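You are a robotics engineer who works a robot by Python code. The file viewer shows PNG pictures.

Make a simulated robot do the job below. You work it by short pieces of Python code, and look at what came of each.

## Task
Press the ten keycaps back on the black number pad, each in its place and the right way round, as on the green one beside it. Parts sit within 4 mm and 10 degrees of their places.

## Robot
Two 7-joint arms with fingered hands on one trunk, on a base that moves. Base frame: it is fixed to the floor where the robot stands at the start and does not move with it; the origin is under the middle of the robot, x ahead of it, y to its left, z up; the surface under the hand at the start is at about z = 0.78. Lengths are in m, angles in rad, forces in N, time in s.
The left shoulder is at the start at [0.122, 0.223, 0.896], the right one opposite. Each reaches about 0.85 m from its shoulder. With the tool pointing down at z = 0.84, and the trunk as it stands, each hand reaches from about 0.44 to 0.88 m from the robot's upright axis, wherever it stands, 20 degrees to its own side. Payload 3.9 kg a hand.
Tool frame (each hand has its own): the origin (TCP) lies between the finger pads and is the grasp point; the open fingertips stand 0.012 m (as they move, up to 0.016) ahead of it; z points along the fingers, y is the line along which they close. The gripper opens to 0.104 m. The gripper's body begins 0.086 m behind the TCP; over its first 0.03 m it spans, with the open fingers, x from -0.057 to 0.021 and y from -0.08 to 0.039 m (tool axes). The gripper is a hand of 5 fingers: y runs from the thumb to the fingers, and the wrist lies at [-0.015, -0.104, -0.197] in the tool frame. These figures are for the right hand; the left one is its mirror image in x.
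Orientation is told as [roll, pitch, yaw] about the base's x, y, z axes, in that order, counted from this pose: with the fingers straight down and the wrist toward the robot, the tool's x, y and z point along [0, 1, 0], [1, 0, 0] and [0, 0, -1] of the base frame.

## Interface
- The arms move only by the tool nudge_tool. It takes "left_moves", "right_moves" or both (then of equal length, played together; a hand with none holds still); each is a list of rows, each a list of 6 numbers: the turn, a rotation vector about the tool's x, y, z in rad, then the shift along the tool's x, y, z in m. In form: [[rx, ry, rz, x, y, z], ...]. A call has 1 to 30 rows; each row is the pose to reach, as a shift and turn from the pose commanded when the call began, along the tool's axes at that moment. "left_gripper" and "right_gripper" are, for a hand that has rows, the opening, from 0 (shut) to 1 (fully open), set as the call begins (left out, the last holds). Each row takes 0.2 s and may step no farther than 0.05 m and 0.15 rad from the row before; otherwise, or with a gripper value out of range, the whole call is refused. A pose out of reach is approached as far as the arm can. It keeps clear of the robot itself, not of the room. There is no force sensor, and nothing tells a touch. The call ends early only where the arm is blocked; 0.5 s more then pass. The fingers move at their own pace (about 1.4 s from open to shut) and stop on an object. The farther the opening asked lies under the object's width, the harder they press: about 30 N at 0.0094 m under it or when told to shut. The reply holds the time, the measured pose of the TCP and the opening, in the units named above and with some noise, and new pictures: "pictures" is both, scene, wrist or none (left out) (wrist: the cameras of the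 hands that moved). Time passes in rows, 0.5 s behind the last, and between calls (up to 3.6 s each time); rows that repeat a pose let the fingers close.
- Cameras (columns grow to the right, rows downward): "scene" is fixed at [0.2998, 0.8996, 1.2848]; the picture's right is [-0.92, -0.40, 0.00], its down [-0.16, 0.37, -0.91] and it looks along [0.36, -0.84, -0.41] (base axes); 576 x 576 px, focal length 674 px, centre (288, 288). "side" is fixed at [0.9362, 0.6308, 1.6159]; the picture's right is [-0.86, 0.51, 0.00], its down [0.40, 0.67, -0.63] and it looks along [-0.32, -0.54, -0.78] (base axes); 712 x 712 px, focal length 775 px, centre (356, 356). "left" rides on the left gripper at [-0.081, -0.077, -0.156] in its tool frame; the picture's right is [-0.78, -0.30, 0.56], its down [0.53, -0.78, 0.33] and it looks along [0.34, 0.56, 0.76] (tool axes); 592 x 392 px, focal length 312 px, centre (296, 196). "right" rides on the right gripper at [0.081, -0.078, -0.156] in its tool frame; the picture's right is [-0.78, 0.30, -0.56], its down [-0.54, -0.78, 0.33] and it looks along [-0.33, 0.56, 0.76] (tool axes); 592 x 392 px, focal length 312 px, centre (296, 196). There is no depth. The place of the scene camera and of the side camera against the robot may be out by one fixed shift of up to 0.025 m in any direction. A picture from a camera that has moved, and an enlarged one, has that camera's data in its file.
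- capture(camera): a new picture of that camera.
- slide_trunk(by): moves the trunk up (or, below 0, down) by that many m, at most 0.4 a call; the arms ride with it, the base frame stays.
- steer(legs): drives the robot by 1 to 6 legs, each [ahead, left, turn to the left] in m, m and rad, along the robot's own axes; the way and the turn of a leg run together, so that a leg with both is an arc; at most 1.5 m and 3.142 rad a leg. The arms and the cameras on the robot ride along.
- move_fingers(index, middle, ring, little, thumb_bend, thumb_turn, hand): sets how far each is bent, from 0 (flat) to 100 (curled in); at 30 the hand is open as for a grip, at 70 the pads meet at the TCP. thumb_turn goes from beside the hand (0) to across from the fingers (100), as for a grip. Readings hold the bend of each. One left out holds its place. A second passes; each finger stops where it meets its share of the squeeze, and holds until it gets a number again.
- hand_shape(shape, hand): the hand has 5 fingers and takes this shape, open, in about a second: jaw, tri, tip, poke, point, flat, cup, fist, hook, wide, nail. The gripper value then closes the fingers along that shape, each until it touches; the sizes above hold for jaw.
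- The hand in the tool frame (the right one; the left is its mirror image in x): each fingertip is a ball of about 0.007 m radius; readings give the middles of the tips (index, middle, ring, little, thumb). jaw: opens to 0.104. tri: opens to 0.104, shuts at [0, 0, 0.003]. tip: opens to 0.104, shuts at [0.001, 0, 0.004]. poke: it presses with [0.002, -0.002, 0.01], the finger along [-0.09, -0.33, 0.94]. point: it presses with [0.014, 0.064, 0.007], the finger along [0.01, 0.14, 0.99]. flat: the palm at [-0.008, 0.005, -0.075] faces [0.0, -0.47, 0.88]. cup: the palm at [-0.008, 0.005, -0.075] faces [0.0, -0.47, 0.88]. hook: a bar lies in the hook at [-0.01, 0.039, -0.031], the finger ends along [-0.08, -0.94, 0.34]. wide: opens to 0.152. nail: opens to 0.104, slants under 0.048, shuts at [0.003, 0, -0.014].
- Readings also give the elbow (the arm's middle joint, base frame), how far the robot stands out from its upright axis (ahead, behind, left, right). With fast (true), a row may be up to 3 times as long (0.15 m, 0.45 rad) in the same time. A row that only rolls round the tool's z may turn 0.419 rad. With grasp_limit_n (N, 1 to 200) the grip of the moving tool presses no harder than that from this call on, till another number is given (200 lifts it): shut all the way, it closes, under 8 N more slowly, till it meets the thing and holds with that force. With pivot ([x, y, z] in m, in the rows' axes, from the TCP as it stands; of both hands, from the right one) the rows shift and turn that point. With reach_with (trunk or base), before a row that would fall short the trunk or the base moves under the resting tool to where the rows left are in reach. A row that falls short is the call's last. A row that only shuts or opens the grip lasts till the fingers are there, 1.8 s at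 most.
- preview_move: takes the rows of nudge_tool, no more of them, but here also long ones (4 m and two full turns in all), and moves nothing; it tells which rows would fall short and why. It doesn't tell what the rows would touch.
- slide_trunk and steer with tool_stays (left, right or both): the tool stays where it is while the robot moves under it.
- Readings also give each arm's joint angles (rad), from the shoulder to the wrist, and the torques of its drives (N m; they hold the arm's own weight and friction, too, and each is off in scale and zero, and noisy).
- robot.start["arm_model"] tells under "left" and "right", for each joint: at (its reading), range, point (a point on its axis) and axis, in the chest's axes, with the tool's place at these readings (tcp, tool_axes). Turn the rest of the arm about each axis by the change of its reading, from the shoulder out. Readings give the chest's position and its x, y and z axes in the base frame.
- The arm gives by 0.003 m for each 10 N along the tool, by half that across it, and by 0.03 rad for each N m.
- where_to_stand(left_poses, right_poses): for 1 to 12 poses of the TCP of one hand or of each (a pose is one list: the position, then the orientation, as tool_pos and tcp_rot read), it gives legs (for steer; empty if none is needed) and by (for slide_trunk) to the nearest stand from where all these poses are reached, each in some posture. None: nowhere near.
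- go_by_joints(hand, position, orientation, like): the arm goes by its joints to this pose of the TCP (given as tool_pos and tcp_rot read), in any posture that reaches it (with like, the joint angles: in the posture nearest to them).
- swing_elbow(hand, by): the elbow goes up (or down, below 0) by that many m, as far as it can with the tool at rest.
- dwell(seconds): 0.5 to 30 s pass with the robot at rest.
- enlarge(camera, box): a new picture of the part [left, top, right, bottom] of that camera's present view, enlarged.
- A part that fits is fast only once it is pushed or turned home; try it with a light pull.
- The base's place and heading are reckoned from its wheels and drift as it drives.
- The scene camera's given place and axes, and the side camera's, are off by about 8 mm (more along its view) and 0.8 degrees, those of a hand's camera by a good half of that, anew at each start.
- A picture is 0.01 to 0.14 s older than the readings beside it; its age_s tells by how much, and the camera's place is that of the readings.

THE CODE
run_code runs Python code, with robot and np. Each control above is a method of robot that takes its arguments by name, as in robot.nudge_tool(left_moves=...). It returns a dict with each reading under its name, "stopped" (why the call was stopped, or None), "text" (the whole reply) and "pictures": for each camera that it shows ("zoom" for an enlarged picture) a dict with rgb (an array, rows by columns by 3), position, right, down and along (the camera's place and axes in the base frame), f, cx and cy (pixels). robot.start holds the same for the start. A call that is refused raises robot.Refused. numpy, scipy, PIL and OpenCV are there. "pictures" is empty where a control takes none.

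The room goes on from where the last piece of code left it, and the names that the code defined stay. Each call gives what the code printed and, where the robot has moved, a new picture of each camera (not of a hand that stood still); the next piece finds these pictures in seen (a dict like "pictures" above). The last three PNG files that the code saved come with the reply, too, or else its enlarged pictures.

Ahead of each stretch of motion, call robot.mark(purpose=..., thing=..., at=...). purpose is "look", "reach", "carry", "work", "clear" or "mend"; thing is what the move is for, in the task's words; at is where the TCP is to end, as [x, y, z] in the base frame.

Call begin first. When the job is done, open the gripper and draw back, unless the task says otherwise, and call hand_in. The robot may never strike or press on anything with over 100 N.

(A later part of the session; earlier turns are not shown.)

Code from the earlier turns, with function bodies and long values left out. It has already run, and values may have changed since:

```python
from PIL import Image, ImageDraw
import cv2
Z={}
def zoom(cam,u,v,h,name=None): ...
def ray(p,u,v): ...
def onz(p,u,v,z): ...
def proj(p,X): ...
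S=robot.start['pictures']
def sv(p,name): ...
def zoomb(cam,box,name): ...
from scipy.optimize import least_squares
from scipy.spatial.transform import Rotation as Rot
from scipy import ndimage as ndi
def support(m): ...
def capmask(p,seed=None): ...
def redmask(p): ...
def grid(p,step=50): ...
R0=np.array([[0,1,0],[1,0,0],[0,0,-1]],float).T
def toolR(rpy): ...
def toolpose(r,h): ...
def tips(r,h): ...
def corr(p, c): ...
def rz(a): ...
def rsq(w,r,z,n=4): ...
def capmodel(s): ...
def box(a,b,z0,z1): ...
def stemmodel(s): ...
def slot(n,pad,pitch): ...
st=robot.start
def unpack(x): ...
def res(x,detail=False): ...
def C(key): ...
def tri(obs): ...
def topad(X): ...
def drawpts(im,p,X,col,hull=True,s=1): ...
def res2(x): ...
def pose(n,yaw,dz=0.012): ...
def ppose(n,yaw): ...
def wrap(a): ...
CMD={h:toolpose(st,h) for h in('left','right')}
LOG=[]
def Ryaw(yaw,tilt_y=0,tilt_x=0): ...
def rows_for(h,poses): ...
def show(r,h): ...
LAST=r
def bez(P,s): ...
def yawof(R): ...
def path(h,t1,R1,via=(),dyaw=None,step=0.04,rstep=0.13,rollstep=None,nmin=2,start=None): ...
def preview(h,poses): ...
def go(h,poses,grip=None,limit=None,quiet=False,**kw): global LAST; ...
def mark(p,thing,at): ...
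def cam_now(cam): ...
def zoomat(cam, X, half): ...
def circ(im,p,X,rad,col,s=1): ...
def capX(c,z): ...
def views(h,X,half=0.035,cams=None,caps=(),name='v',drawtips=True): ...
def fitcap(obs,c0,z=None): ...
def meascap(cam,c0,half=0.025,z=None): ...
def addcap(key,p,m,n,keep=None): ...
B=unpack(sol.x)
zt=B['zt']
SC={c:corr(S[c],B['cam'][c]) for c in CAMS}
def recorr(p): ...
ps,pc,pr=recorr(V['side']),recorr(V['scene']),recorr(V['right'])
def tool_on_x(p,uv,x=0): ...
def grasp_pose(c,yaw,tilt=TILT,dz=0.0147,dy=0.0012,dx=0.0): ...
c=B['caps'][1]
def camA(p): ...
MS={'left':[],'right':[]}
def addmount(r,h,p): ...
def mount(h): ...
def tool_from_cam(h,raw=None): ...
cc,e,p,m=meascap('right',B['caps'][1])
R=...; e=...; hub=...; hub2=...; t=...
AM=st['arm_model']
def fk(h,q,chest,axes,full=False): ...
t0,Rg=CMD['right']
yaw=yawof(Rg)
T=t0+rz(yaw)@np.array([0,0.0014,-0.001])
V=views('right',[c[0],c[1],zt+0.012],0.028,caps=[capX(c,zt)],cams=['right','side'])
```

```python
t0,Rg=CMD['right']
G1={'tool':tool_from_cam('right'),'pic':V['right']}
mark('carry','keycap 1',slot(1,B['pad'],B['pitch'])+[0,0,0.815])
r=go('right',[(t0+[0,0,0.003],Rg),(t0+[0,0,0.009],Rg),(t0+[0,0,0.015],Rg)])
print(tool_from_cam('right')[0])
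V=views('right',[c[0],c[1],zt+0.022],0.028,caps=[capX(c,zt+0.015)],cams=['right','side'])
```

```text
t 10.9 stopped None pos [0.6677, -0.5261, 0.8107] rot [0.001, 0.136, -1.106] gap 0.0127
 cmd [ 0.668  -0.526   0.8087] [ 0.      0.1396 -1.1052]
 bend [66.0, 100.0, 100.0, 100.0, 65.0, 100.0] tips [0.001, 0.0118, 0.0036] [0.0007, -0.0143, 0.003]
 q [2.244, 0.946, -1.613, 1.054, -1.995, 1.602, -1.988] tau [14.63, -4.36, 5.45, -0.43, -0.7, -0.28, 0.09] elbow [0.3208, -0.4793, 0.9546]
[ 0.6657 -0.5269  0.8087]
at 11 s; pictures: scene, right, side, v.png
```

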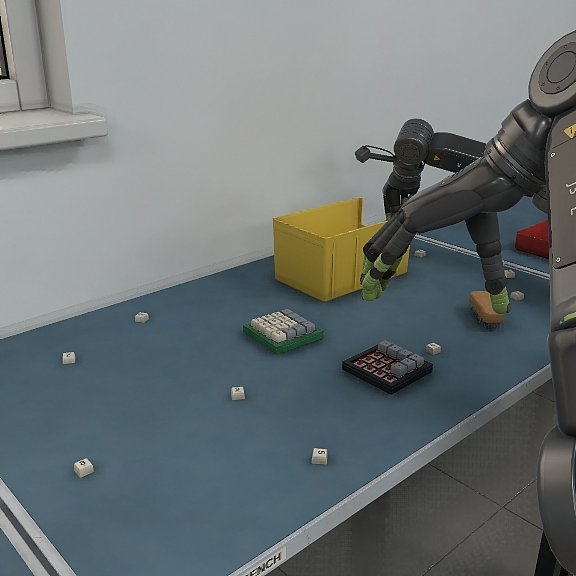

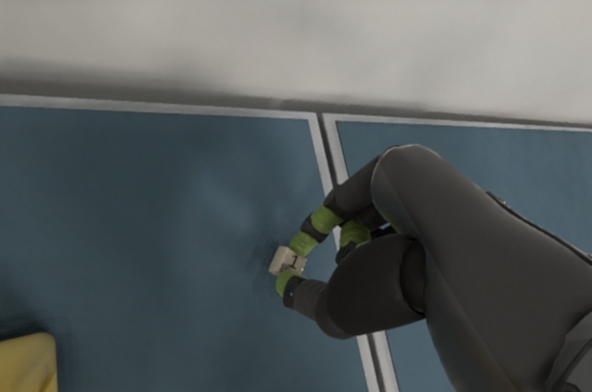

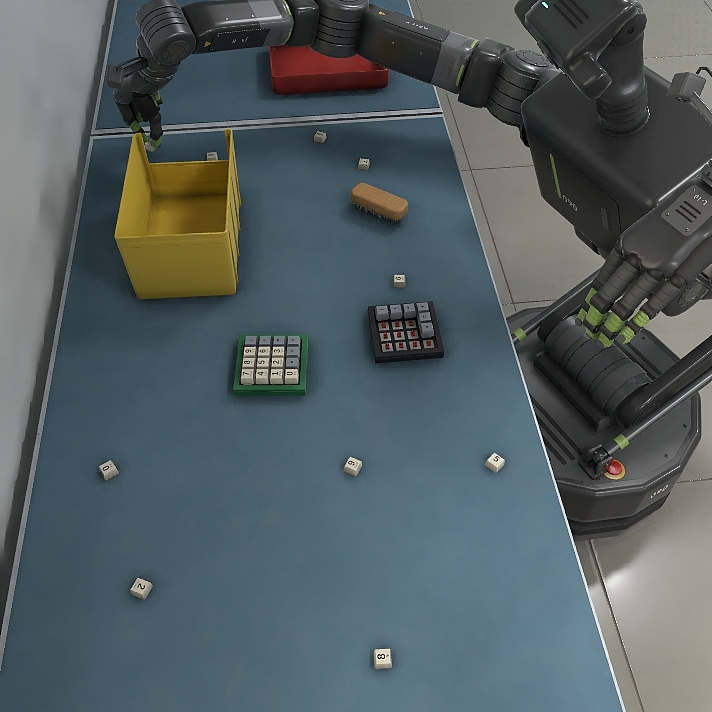

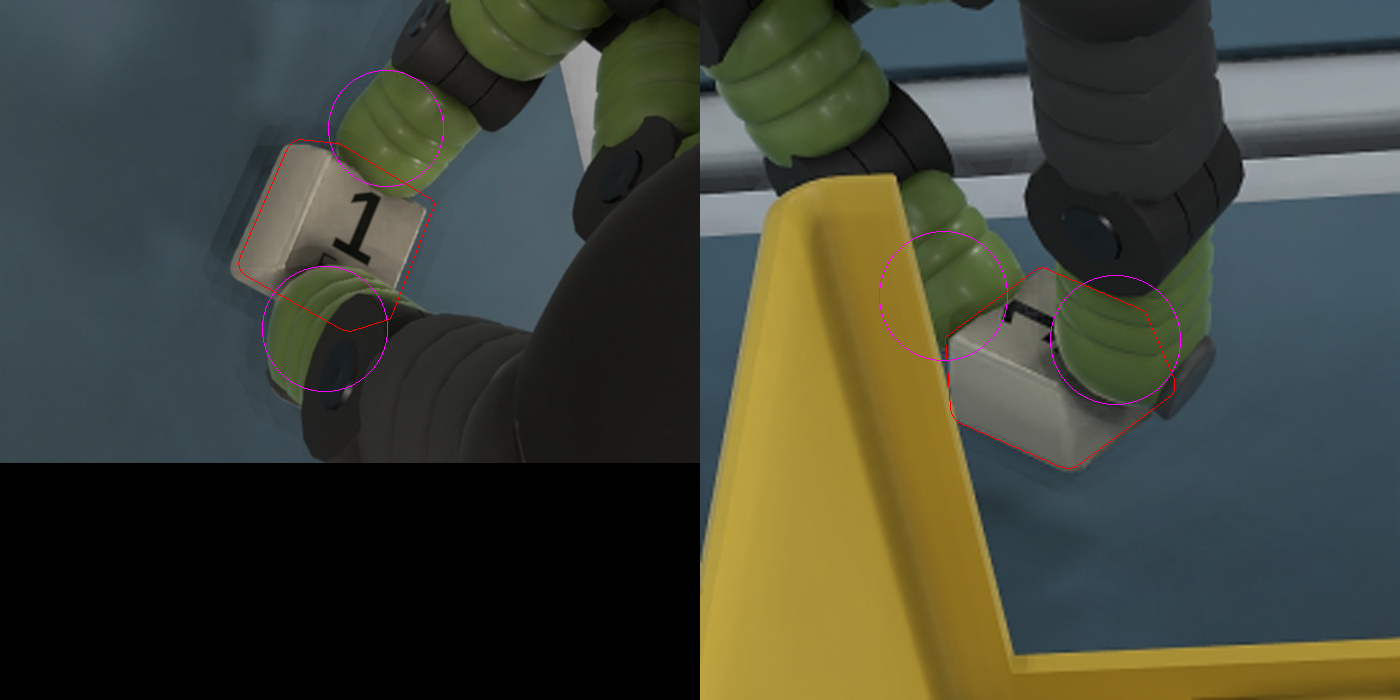

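```python
U=np.array([np.cos(-0.4215),np.sin(-0.4215),0]); Vv=np.array([-U[1],U[0],0])
OBST={'bin':([0.678,-0.095,0.78],[0.835,0.16,0.91]),'brush':([0.40,-0.07,0.78],[0.50,0.0,0.825])}
def hand_pts(h):
    sx=1 if h=='right' else -1
    P=[[0,0.022,0.012],[0,-0.03,0.012],[0,0,0.016]]
    for x in(-0.058,0.024):
        for y,z in((-0.08,-0.086),(0.045,-0.086),(0.045,-0.04),(-0.05,-0.04),(-0.1,-0.13)): P.append([sx*x,y,z])
    for d in np.vstack([np.eye(3),-np.eye(3)]): P.append(np.array([sx*0.081,-0.078,-0.156])+0.02*d); P.append(np.array([-sx*0.015,-0.104,-0.197])+0.05*d)
    return np.array(P)
def clearance(h,poses):
    out={}
    for nm,(lo,hi) in OBST.items():
        best=9
        for t,R in poses:
            X=t+hand_pts(h)@R.T; Y=np.stack([X@U,X@Vv,X[:,2]],1)
            best=min(best,np.linalg.norm(np.maximum(np.maximum(np.array(lo)-Y,Y-hi),0),axis=1).min())
        out[nm]=round(best,3)
    return out
print([ (np.array(q)@U,np.array(q)@Vv) for q in ([0.4253,-0.257,0],[0.3702,-0.1752,0],[0.6847,-0.1452,0],[0.708,-0.4119,0])])
def SL(n): return slot(n,B['pad'],B['pitch'])
ZSEAT=zt+0.0166   # bottom of a seated cap
def rel(tool,c,z): 
    t,R=tool; return R.T@(np.array([c[0],c[1],z])-t),R.T@rz(c[2])
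def tool_for(relp,X,yaw):
    R=rz(yaw)@relp[1].T; return np.asarray(X)-R@relp[0],R
REL=rel((t0,Rg),B['caps'][1],zt)
T,Rp=tool_for(REL,SL(1)+[0,0,ZSEAT+0.014],B['pad'][2]); print(T)
P=path('right',T,Rp,via=[[0.65,-0.53,0.95],[0.40,-0.48,0.95],[0.46,-0.02,0.92],[T[0],T[1],0.90]],step=0.045)
print(len(P),clearance('right',P)); print(np.array([p[0] for p in P])); print(preview('right',P))
```

```text
[(np.float64(0.49322247294969185), np.float64(-0.0605035716085464)), (np.float64(0.409478226820294), np.float64(-0.00840605496697462)), (np.float64(0.6841781257479193), np.float64(0.1476395009747197)), (np.float64(0.8145536944815414), np.float64(-0.0861852006232607))]
[0.5203 0.0754 0.8243]
23 {'bin': np.float64(0.05), 'brush': np.float64(0.085)}
[[ 0.6675 -0.5261  0.8125]
 [ 0.6649 -0.5261  0.8238]
 [ 0.6579 -0.5251  0.8417]
 [ 0.6431 -0.5205  0.8637]
 [ 0.6195 -0.5081  0.8857]
 [ 0.59   -0.4843  0.9039]
 [ 0.5623 -0.4518  0.9157]
 [ 0.5394 -0.4145  0.9224]
 [ 0.5211 -0.3743  0.9259]
 [ 0.507  -0.3323  0.9271]
 [ 0.4965 -0.2892  0.9266]
 [ 0.4893 -0.2455  0.9247]
 [ 0.4849 -0.2015  0.9217]
 [ 0.4832 -0.1573  0.9176]
 [ 0.4839 -0.1133  0.9123]
 [ 0.4871 -0.0696  0.9056]
 [ 0.4927 -0.0265  0.897 ]
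 [ 0.5003  0.0135  0.8858]
 [ 0.5084  0.0443  0.8722]
 [ 0.5154  0.0646  0.856 ]
 [ 0.5193  0.0734  0.8395]
 [ 0.5202  0.0752  0.8282]
 [ 0.5203  0.0754  0.8243]]
every row is in reach
right fingertips at the last pose, as now bent (base frame): [[0.53, 0.072, 0.819], [0.521, 0.065, 0.882], [0.512, 0.051, 0.889], [0.507, 0.04, 0.894], [0.506, 0.081, 0.824]]
at 11 s; pictures: scene, side
```

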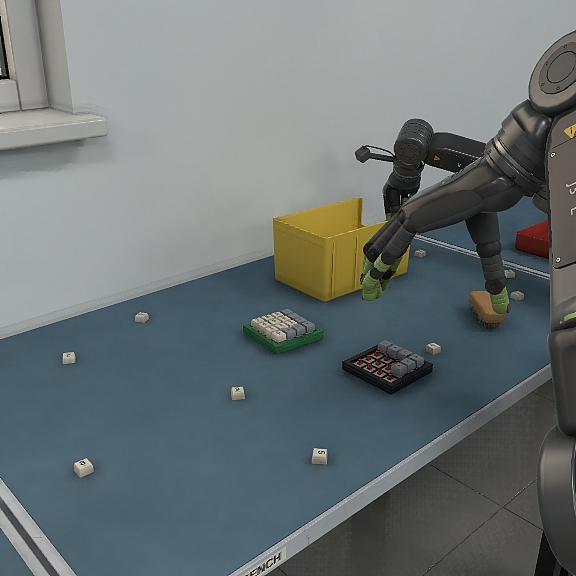

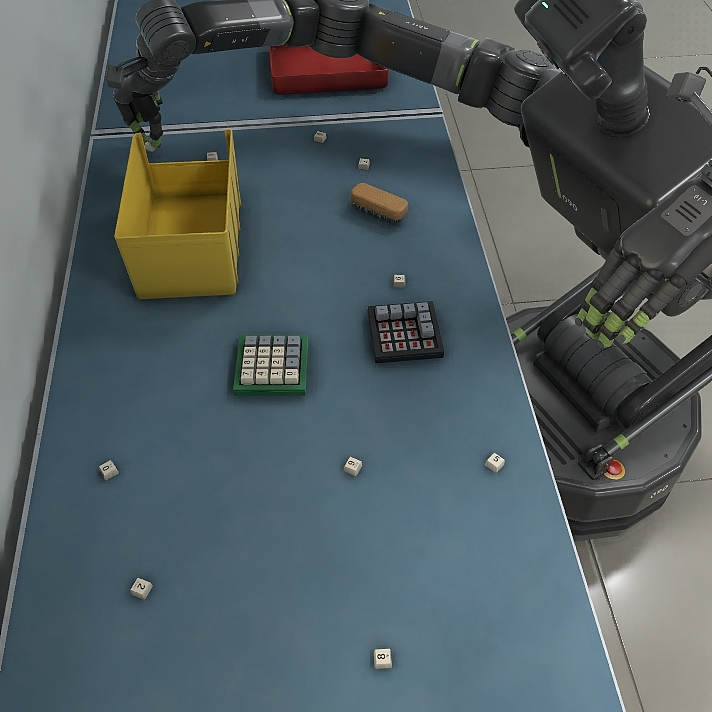

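```python
mark('carry','keycap 1',T-[0,0,0.012])
r=go('right',P)
print(tool_from_cam('right')[0])
s1=SL(1)
V=views('right',s1+[0,0,ZSEAT+0.010],0.03,caps=[capX([s1[0],s1[1],B['pad'][2]],ZSEAT+0.014),stemmodel(B['ss'])@rz(B['pad'][2]).T+s1+[0,0,B['zs']]])
```

```text
t 16.6 stopped None pos [0.5196, 0.0754, 0.8243] rot [-0.007, 0.139, -0.428] gap 0.0001
 cmd [0.5203 0.0754 0.8243] [ 0.      0.1396 -0.4275]
 bend [69.0, 100.0, 100.0, 100.0, 70.0, 100.0] tips [0.0019, 0.0042, 0.0039] [0.0006, -0.0061, 0.0027]
 q [2.496, 0.016, -1.681, 1.59, -1.525, 1.667, -1.194] tau [14.4, 2.77, 6.0, -3.31, -0.59, 0.25, 0.03] elbow [0.4096, -0.2079, 1.0549]
[0.519  0.074  0.8243]
at 17 s; pictures: scene, right, side, v.png
```

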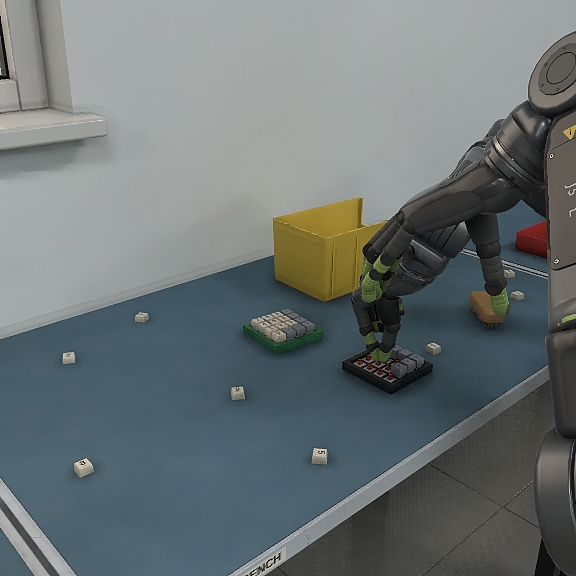

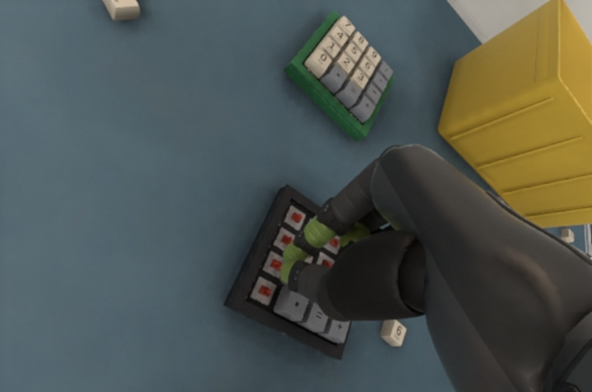

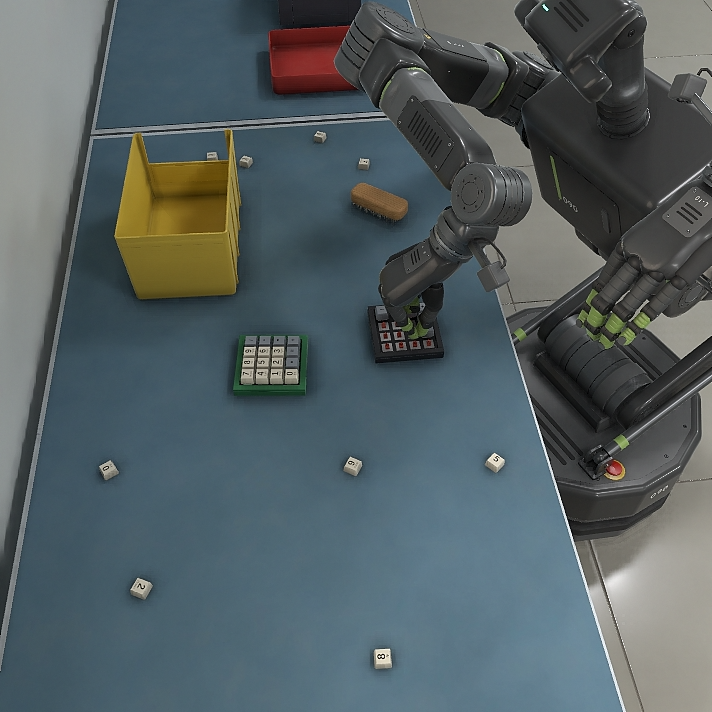

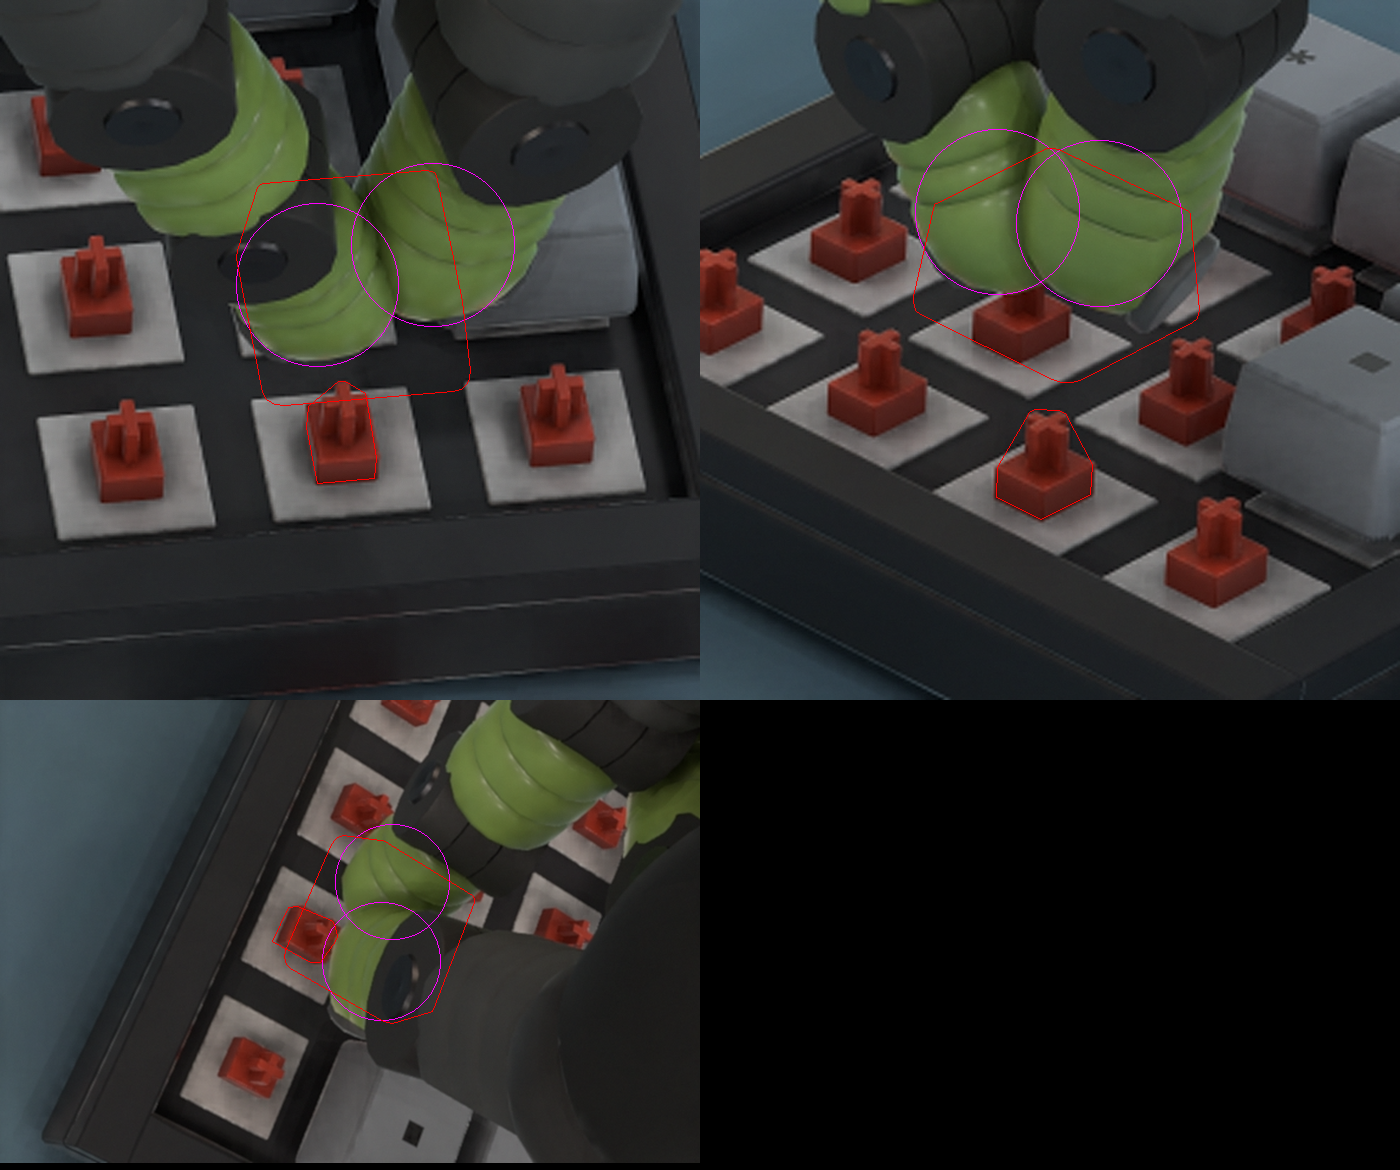

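```python
X=onz(SC['side'],246,161,zt+0.006); print(X)
p=zoomat('side',X,0.075); sv(p,'a1')
for n in (4,7,6):
    cc,e,p,m=meascap('side',B['caps'][n]); print(n,(cc-B['caps'][n])*[1000,1000,57.3],round(e,2))
p=zoomat('side',X,0.025); sv(p,'a2')
```

```text
[ 0.5384 -0.42    0.786 ]
4 [-0.0188 -0.0046 -0.0656] 0.07
7 [-0.046  -0.0221 -0.2277] 0.07
6 [ 19.8013  12.8301 -28.2265] 27.38
at 17 s; pictures: a1.png, a2.png
```

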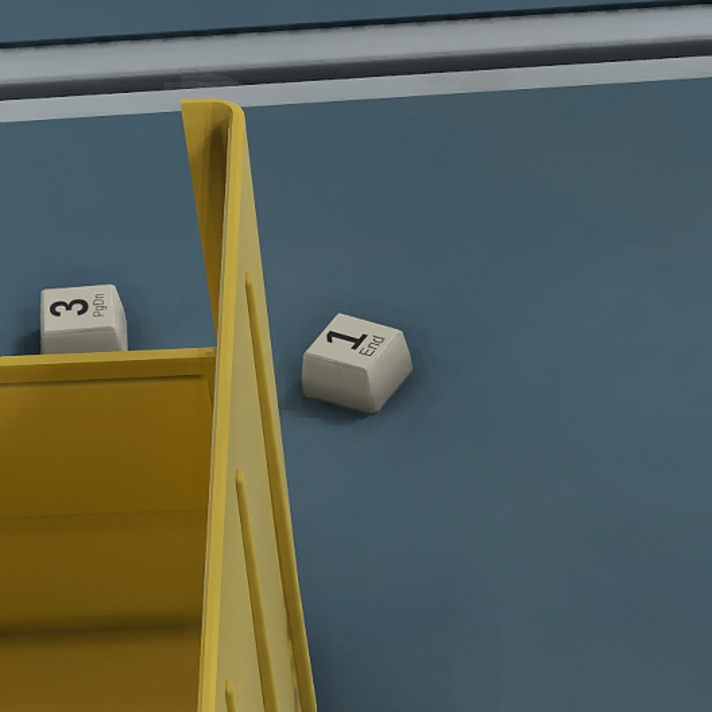

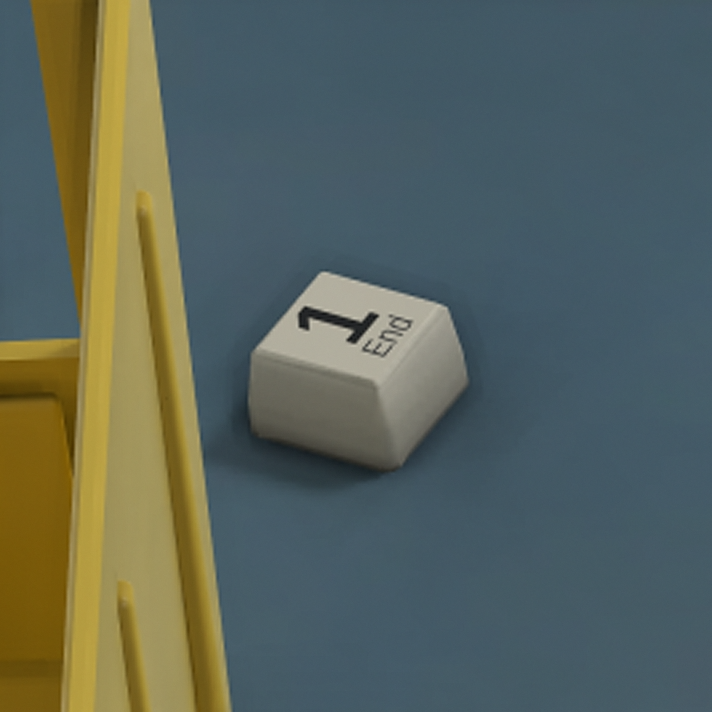

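```python
c1,e,p,m=meascap('side',[0.538,-0.42,-0.9],half=0.016); print(c1,e)
CAPS={n:B['caps'][n].copy() for n in range(10)}; CAPS[1]=c1
def tips_cam(h):
    t,R=tool_from_cam(h); return t+np.array(LAST[h+'_fingertips'])@R.T
def views(h,X,half=0.035,cams=None,caps=(),name='v',drawtips=True):
    out={}; ims=[]; tp=tips_cam(h)
    for cam in cams or [h,'side','scene']:
        p=zoomat(cam,X,half); out[cam]=p
        im=Image.fromarray(p['rgb']); s=700/im.width; im=im.resize((700,int(im.height*s)),Image.LANCZOS)
        if drawtips:
            for i in(0,4): circ(im,p,tp[i],0.007,(255,0,255),s)
        for Xc in caps: drawpts(im,p,Xc,(255,0,0),s=s)
        ims.append(im)
    M=Image.new('RGB',(1400,700+(470 if len(ims)>2 else 0)))
    if len(ims)>2: M.paste(ims[1],(0,0)); M.paste(ims[2],(700,0)); M.paste(ims[0],(0,700))
    else:
        for i,im in enumerate(ims): M.paste(im,(700*i,0))
    M.save(name+'.png'); return out
c=CAPS[6]; T,Rg=grasp_pose(c,c[2],tilt=np.radians(1),dz=0.0127,dy=0.0012,dx=-0.0002)
t0=CMD['right'][0]
P=path('right',T,Rg,via=[t0+[0,0,0.025],T+[0,0,0.07],T+[0,0,0.04]],step=0.025)
print(np.array([p[0] for p in P])); print(clearance('right',P),preview('right',P))
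mark('reach','keycap 6',T)
r=go('right',P,grip=0.28)
print(tool_from_cam('right')[0],(tips_cam('right')[[0,4]]-[c[0],c[1],zt])@rz(c[2])*1000)
V=views('right',[c[0],c[1],zt+0.010],0.028,caps=[capX(c,zt)])
```

```text
[ 0.539  -0.4194 -0.9494] 0.05547348549287396
[[ 0.5197  0.074   0.8286]
 [ 0.5152  0.0636  0.8366]
 [ 0.5069  0.0443  0.843 ]
 [ 0.4977  0.0232  0.8462]
 [ 0.4885  0.0018  0.8463]
 [ 0.4795 -0.0192  0.8424]
 [ 0.4715 -0.0375  0.831 ]
 [ 0.468  -0.0458  0.8113]
 [ 0.4676 -0.0466  0.7973]
 [ 0.4676 -0.0466  0.7927]]
{'bin': np.float64(0.182), 'brush': np.float64(0.085)} every row is in reach
right fingertips at the last pose, as now bent (base frame): [[0.471, -0.047, 0.789], [0.461, -0.054, 0.85], [0.45, -0.065, 0.857], [0.443, -0.074, 0.863], [0.462, -0.043, 0.791]]
t 19.0 stopped None pos [0.4669, -0.0478, 0.7934] rot [-0.006, 0.016, -0.581] gap 0.0276
 cmd [ 0.4676 -0.0466  0.7927] [ 0.      0.0175 -0.5807]
 bend [57.0, 93.0, 95.0, 96.0, 59.0, 100.0] tips [0.0004, 0.0224, 0.0042] [-0.0001, -0.0222, 0.0032]
 q [2.552, 0.29, -1.751, 2.11, -1.557, 1.733, -0.831] tau [11.62, 0.06, 5.17, -2.6, -0.65, 0.47, 0.16] elbow [0.3937, -0.2979, 1.0621]
[ 0.4664 -0.0481  0.7929] [[ 23.3991  -1.7968   8.403 ]
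 [-21.1811  -2.239   10.0805]]
at 19 s; pictures: scene, right, side, v.png
```

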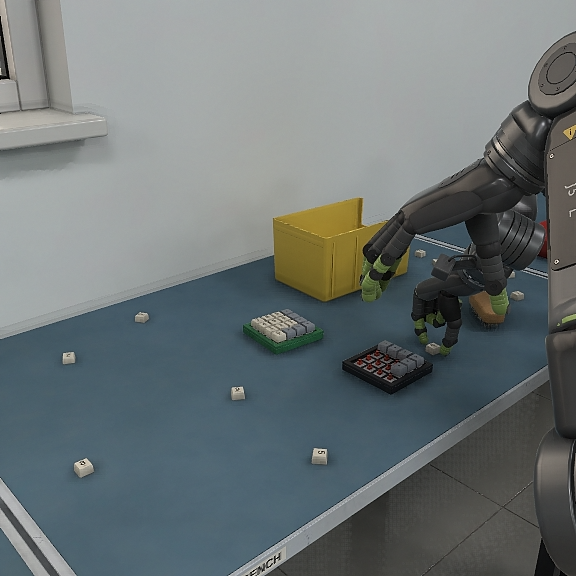

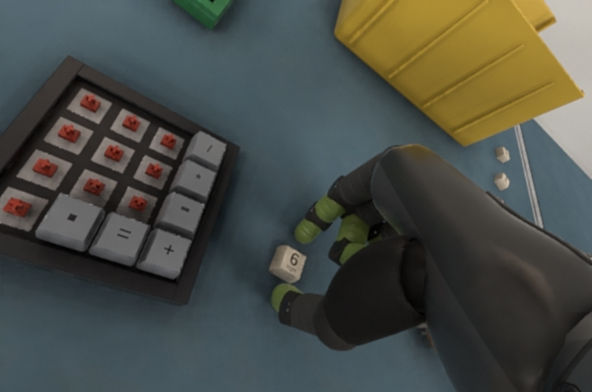

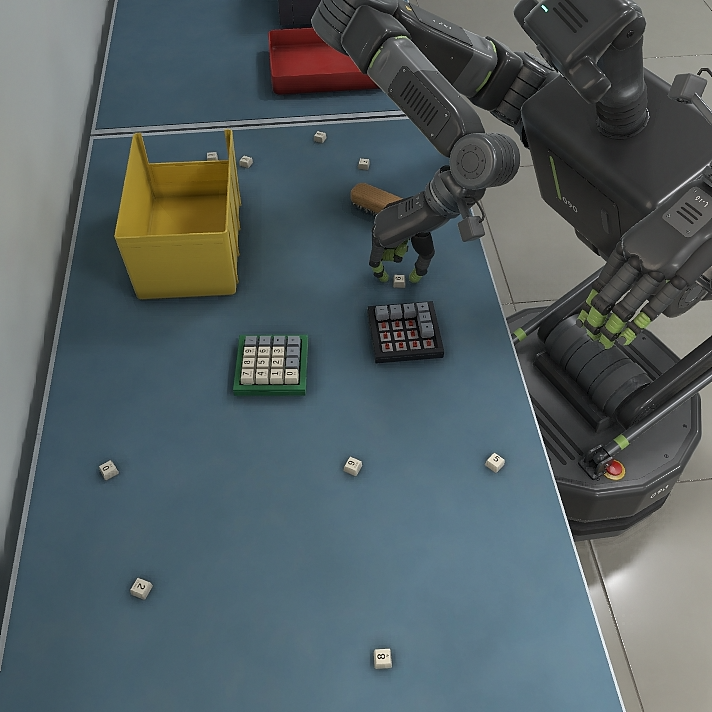

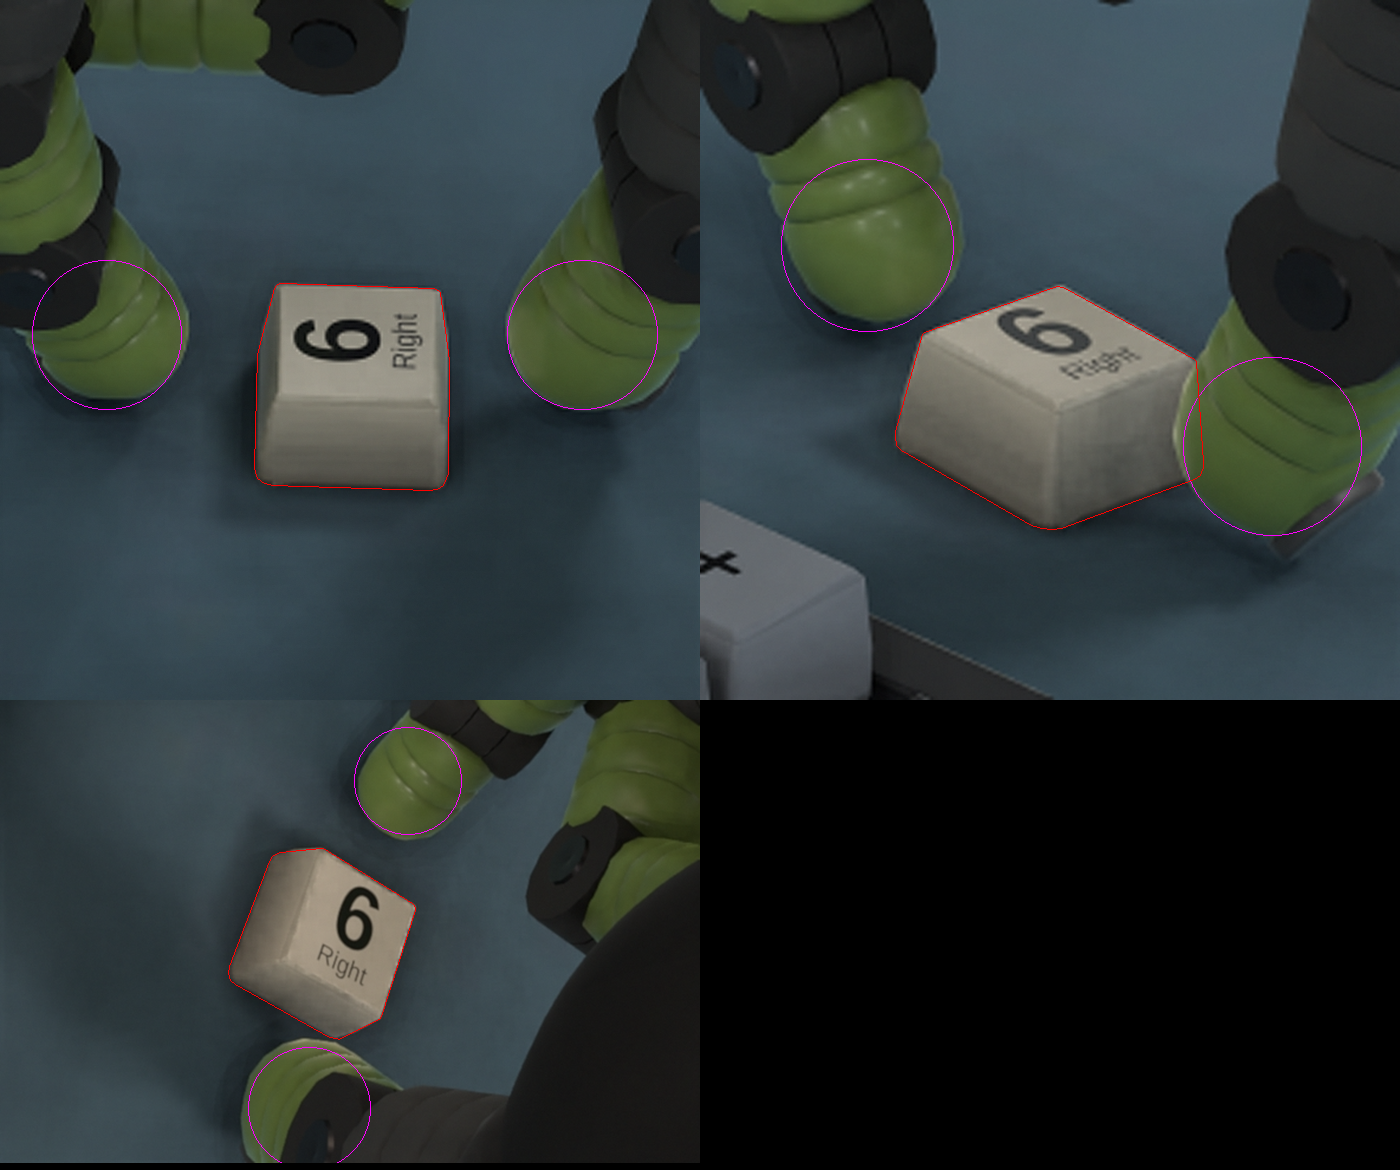

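```python
t0,Rg=CMD['right']; yaw=yawof(Rg)
T=t0+rz(yaw)@np.array([0,0.0018,-0.0002])
r=go('right',[(T,Rg)],quiet=True)
def tiprel(h,c,z=None): return (tips_cam(h)[[0,4]]-[c[0],c[1],zt if z is None else z])@rz(c[2])*1000
print(tiprel('right',c))
r=go('right',[(T,Rg)],grip=0,limit=3)
print(tiprel('right',c))
V=views('right',[c[0],c[1],zt+0.010],0.028,caps=[capX(c,zt)])
```

```text
[[ 22.6624  -0.1112   8.1202]
 [-21.9136  -0.6231   9.8872]]
t 20.9 stopped None pos [0.4658, -0.0455, 0.7945] rot [-0.006, 0.016, -0.581] gap 0.0112
 cmd [ 0.4686 -0.0451  0.7925] [ 0.      0.0175 -0.5807]
 bend [65.0, 96.0, 98.0, 98.0, 64.0, 100.0] tips [0.001, 0.012, 0.0035] [0.0006, -0.0145, 0.0025]
 q [2.55, 0.288, -1.751, 2.105, -1.559, 1.733, -0.834] tau [12.16, 0.47, 5.11, -2.8, -0.45, 0.34, 0.05] elbow [0.3942, -0.2924, 1.0655]
[[ 12.3558   0.5395   9.3111]
 [-14.1235   0.1291  10.7576]]
at 21 s; pictures: scene, right, side, v.png
```

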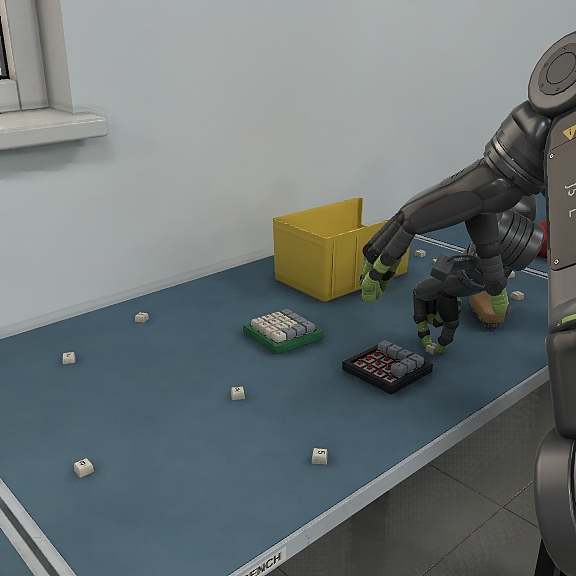

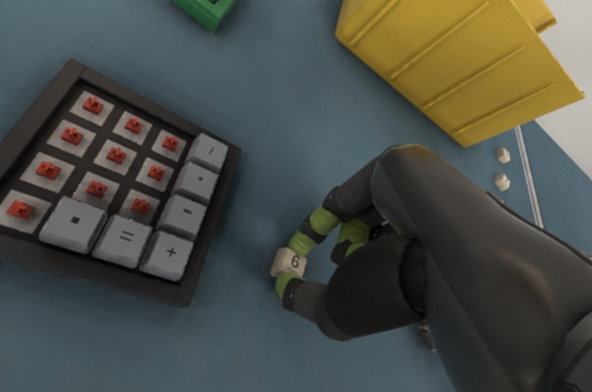

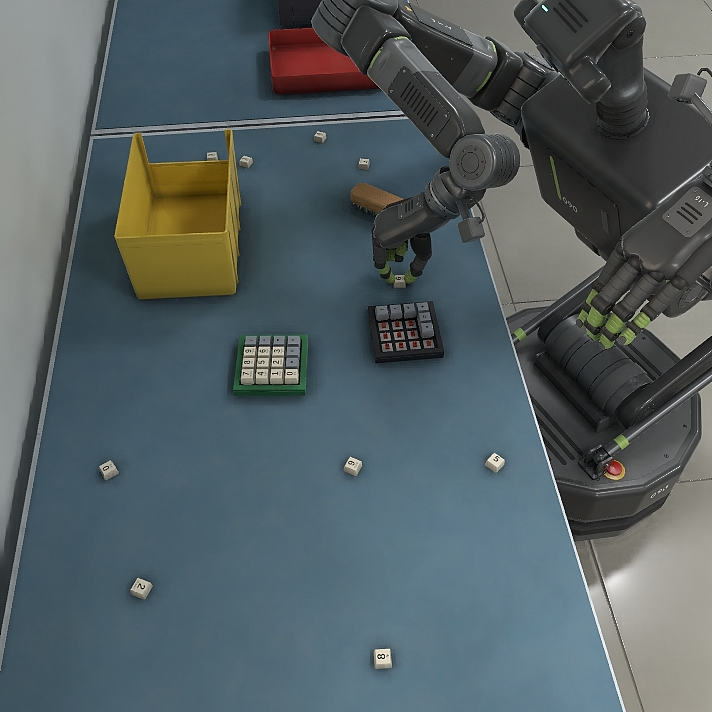

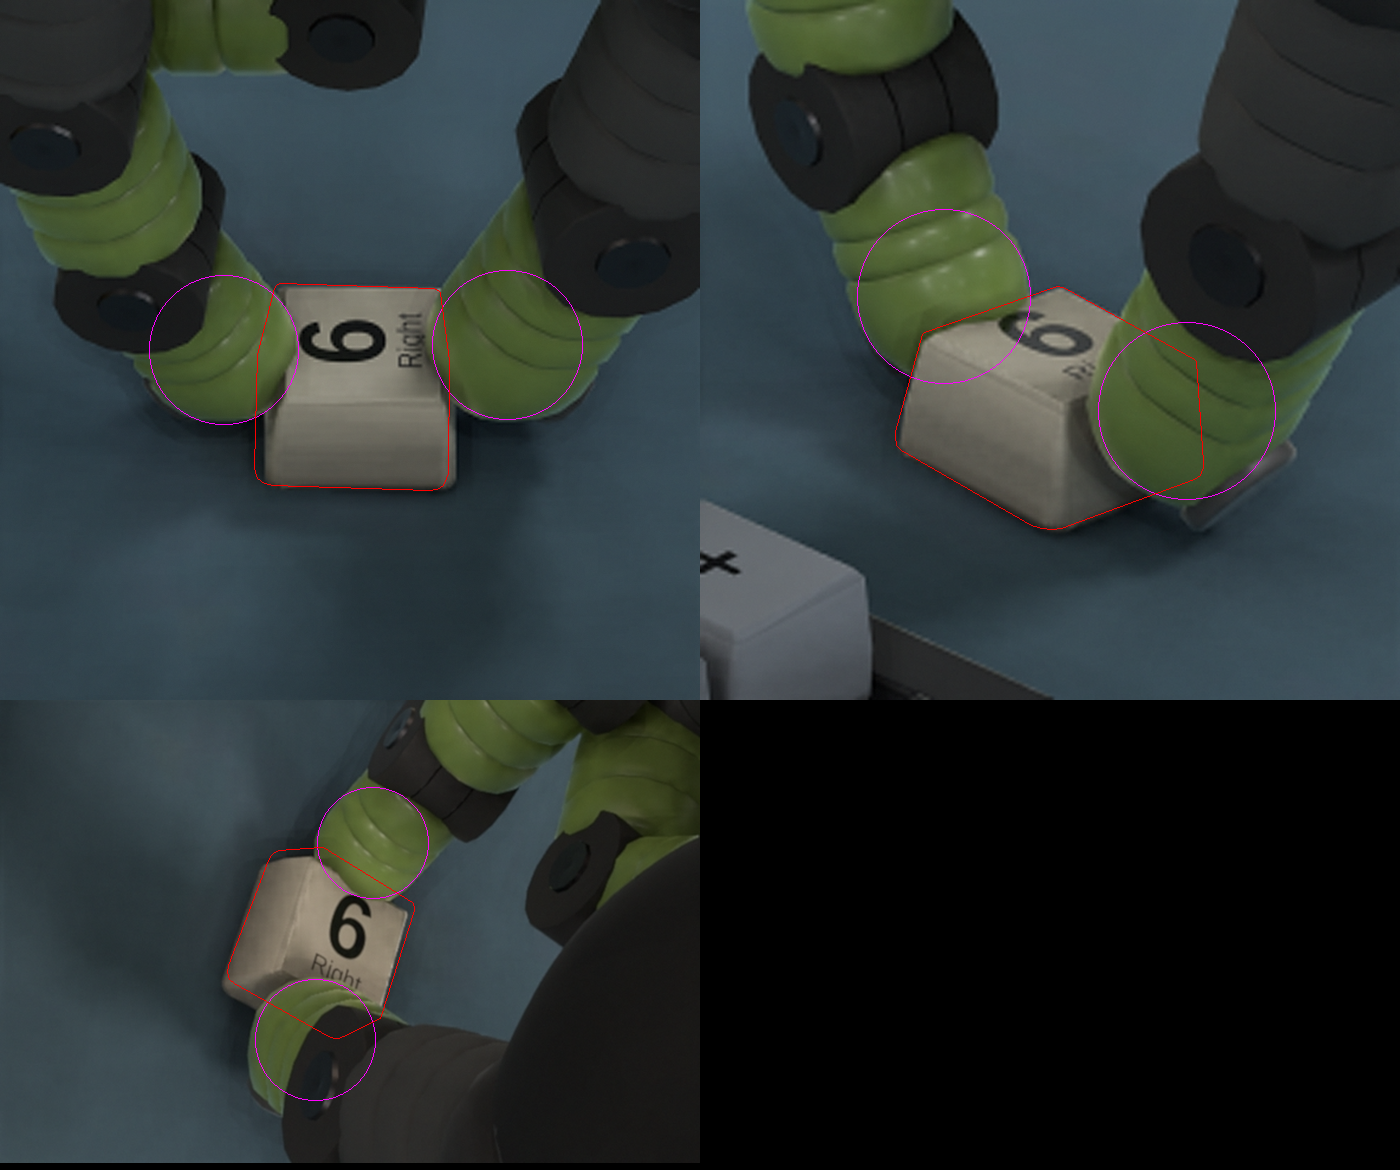

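```python
CM=capmodel(B['cs'])
def capP(x): # x: position of the bottom centre, tilt x, tilt y (world), yaw
    return Rot.from_rotvec([x[3],x[4],0]).as_matrix()@rz(x[5]),np.array(x[:3])
def prep(p):
    if 'sm' not in p: p['sm']=cv2.GaussianBlur(p['rgb'].astype(np.float32),(0,0),1.2)
    return p['sm']
def samp(im,uv):
    sh=uv.shape[:-1]; q=uv.reshape(-1,2)
    return np.stack([ndi.map_coordinates(im[...,k],[q[:,1]-0.5,q[:,0]-0.5],order=1,mode='nearest') for k in range(3)],-1).reshape(*sh,3)
CREAM={'side':(0.04,0.32),'scene':(0.05,0.36),'right':(0.12,0.5),'left':(-0.06,0.25)}
def iscream(cam,c):
    s=c.sum(-1)+1; f=(c[...,0]-c[...,2])/s*3; g=(c[...,1]-0.5*(c[...,0]+c[...,2]))/s*3
    return (f>CREAM[cam][0])&(f<CREAM[cam][1])&(g<0.14)&(g>-0.06)&(s>110)
def isgreen(c):
    s=c.sum(-1)+1; return (c[...,1]-0.5*(c[...,0]+c[...,2]))/s*3>0.2
def edge_obs(p,x,rng):
    R,t=capP(x); X=CM@R.T+t; uv=proj(p,X); im=prep(p)
    ppm=p['f']/((t-p['position'])@p['along'])/1000
    idx=cv2.convexHull(uv.astype(np.float32),returnPoints=False)[:,0]; cen=uv.mean(0); out=[]
    for a,b in zip(idx,np.roll(idx,-1)):
        L=np.linalg.norm(uv[b]-uv[a])/ppm
        if L<2.5: continue
        d=(uv[b]-uv[a]); d/=np.linalg.norm(d); nrm=np.array([d[1],-d[0]])
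        if nrm@(uv[a]-cen)<0: nrm=-nrm
        for s in np.linspace(0.08,0.92,max(3,int(L/0.8))):
            q=uv[a]*(1-s)+uv[b]*s; k=np.arange(-rng-0.8,rng+0.8,0.05)
            pr=samp(im,q+np.outer(k*ppm,nrm)); lg=np.log(pr+12)
            g=np.r_[0,0,np.linalg.norm(lg[4:]-lg[:-4],axis=1),0,0]
            best=None
            for i in range(12,len(k)-12):
                if g[i]>=g[i-1] and g[i]>g[i+1] and g[i]>0.05 and iscream(p['cam'],pr[i-10]) and not isgreen(pr[i+10]):
                    sc_=min(g[i],0.35)*np.exp(-0.5*(k[i]/rng/0.9)**2)*(0.35 if iscream(p['cam'],pr[i+10]) else 1)
                    if best is None or sc_>best[0]: best=(sc_,i)
            if best:
                i=best[1]; lo,hi=pr[i-8],pr[i+8]; w=(pr[i-8:i+9]-lo)@(hi-lo)/((hi-lo)@(hi-lo)+1e-6)
                j=np.argmin(np.abs(w-0.5)); out.append((CM[a]*(1-s)+CM[b]*s,q+k[i-8+j]*ppm*nrm,nrm,ppm,min(1,best[0]/0.15)))
    return out
def fit6(ps,x0,rngs=(2.5,1.5,0.8,0.5),prior=(5,5,5,0.08,0.08,0.15),fixz=False):
    x=np.array(x0,float); x0=x.copy(); pr=np.array(prior,float)*[1e-3,1e-3,1e-3,1,1,1]
    for rng in rngs:
        O=[(p,edge_obs(p,x,rng)) for p in ps]
        A=[(p,np.array([o[0] for o in ob]),np.array([o[1] for o in ob]),np.array([o[2] for o in ob]),np.array([o[3] for o in ob]),np.array([o[4] for o in ob])) for p,ob in O if ob]
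        def f(y):
            R,t=capP(y)
            return np.concatenate([((proj(p,M@R.T+t)-q)*n).sum(1)/ppm*w/0.3 for p,M,q,n,ppm,w in A]+[(y-x0)/pr])
        s=least_squares(f,x,x_scale=[1e-3]*3+[.05]*3,loss='cauchy',f_scale=max(0.6,rng)); x=s.x
    sd=np.sqrt(np.diag(np.linalg.inv(s.jac.T@s.jac)))
    return x,sd,O
def sheet(ps,x,O=None,extra=(),name='v',tips_=None):
    ims=[]; R,t=capP(x)
    for i,p in enumerate(ps):
        im=Image.fromarray(p['rgb']); s=700/im.width; im=im.resize((700,int(im.height*s)),Image.LANCZOS)
        drawpts(im,p,CM@R.T+t,(255,0,0),s=s)
        for Xe in extra: drawpts(im,p,Xe,(0,255,255),s=s)
        if tips_ is not None:
            for tp in tips_: circ(im,p,tp,0.007,(255,0,255),s)
        if O:
            d=ImageDraw.Draw(im)
            for o in O[i][1]: u,v=o[1]*s; d.ellipse([u-1.5,v-1.5,u+1.5,v+1.5],fill=(255,255,0))
        ims.append(im)
    M=Image.new('RGB',(1400,700+(470 if len(ims)>2 else 0)))
    for i,im in enumerate(ims): M.paste(im,(700*(i%2),700*(i//2)))
    M.save(name+'.png')
pl=[V['side'],V['scene'],V['right']]
x,sd,O=fit6(pl,[c[0],c[1],zt,0,0,c[2]])
print((x[:3]-[c[0],c[1],zt])@rz(c[2])*1000,np.degrees(x[3:]-[0,0,c[2]]),sd*[1e3,1e3,1e3,57,57,57])
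x2,sd,_=fit6(pl[:2],[c[0],c[1],zt,0,0,c[2]]); print((x2[:3]-[c[0],c[1],zt])@rz(c[2])*1000,np.degrees(x2[3:]-[0,0,c[2]]),sd*[1e3,1e3,1e3,57,57,57])
sheet(pl,x,O)
```

```text
[-0.7203  0.6794  0.4661] [ 1.8005 -1.9674  2.185 ] [0.138  0.1336 0.1252 0.7477 1.2527 1.1709]
[-0.6166  0.5053  0.3465] [ 1.8642 -1.7471  2.0997] [0.1423 0.2078 0.1649 0.7053 1.1822 1.3396]
at 21 s; pictures: v.png
```

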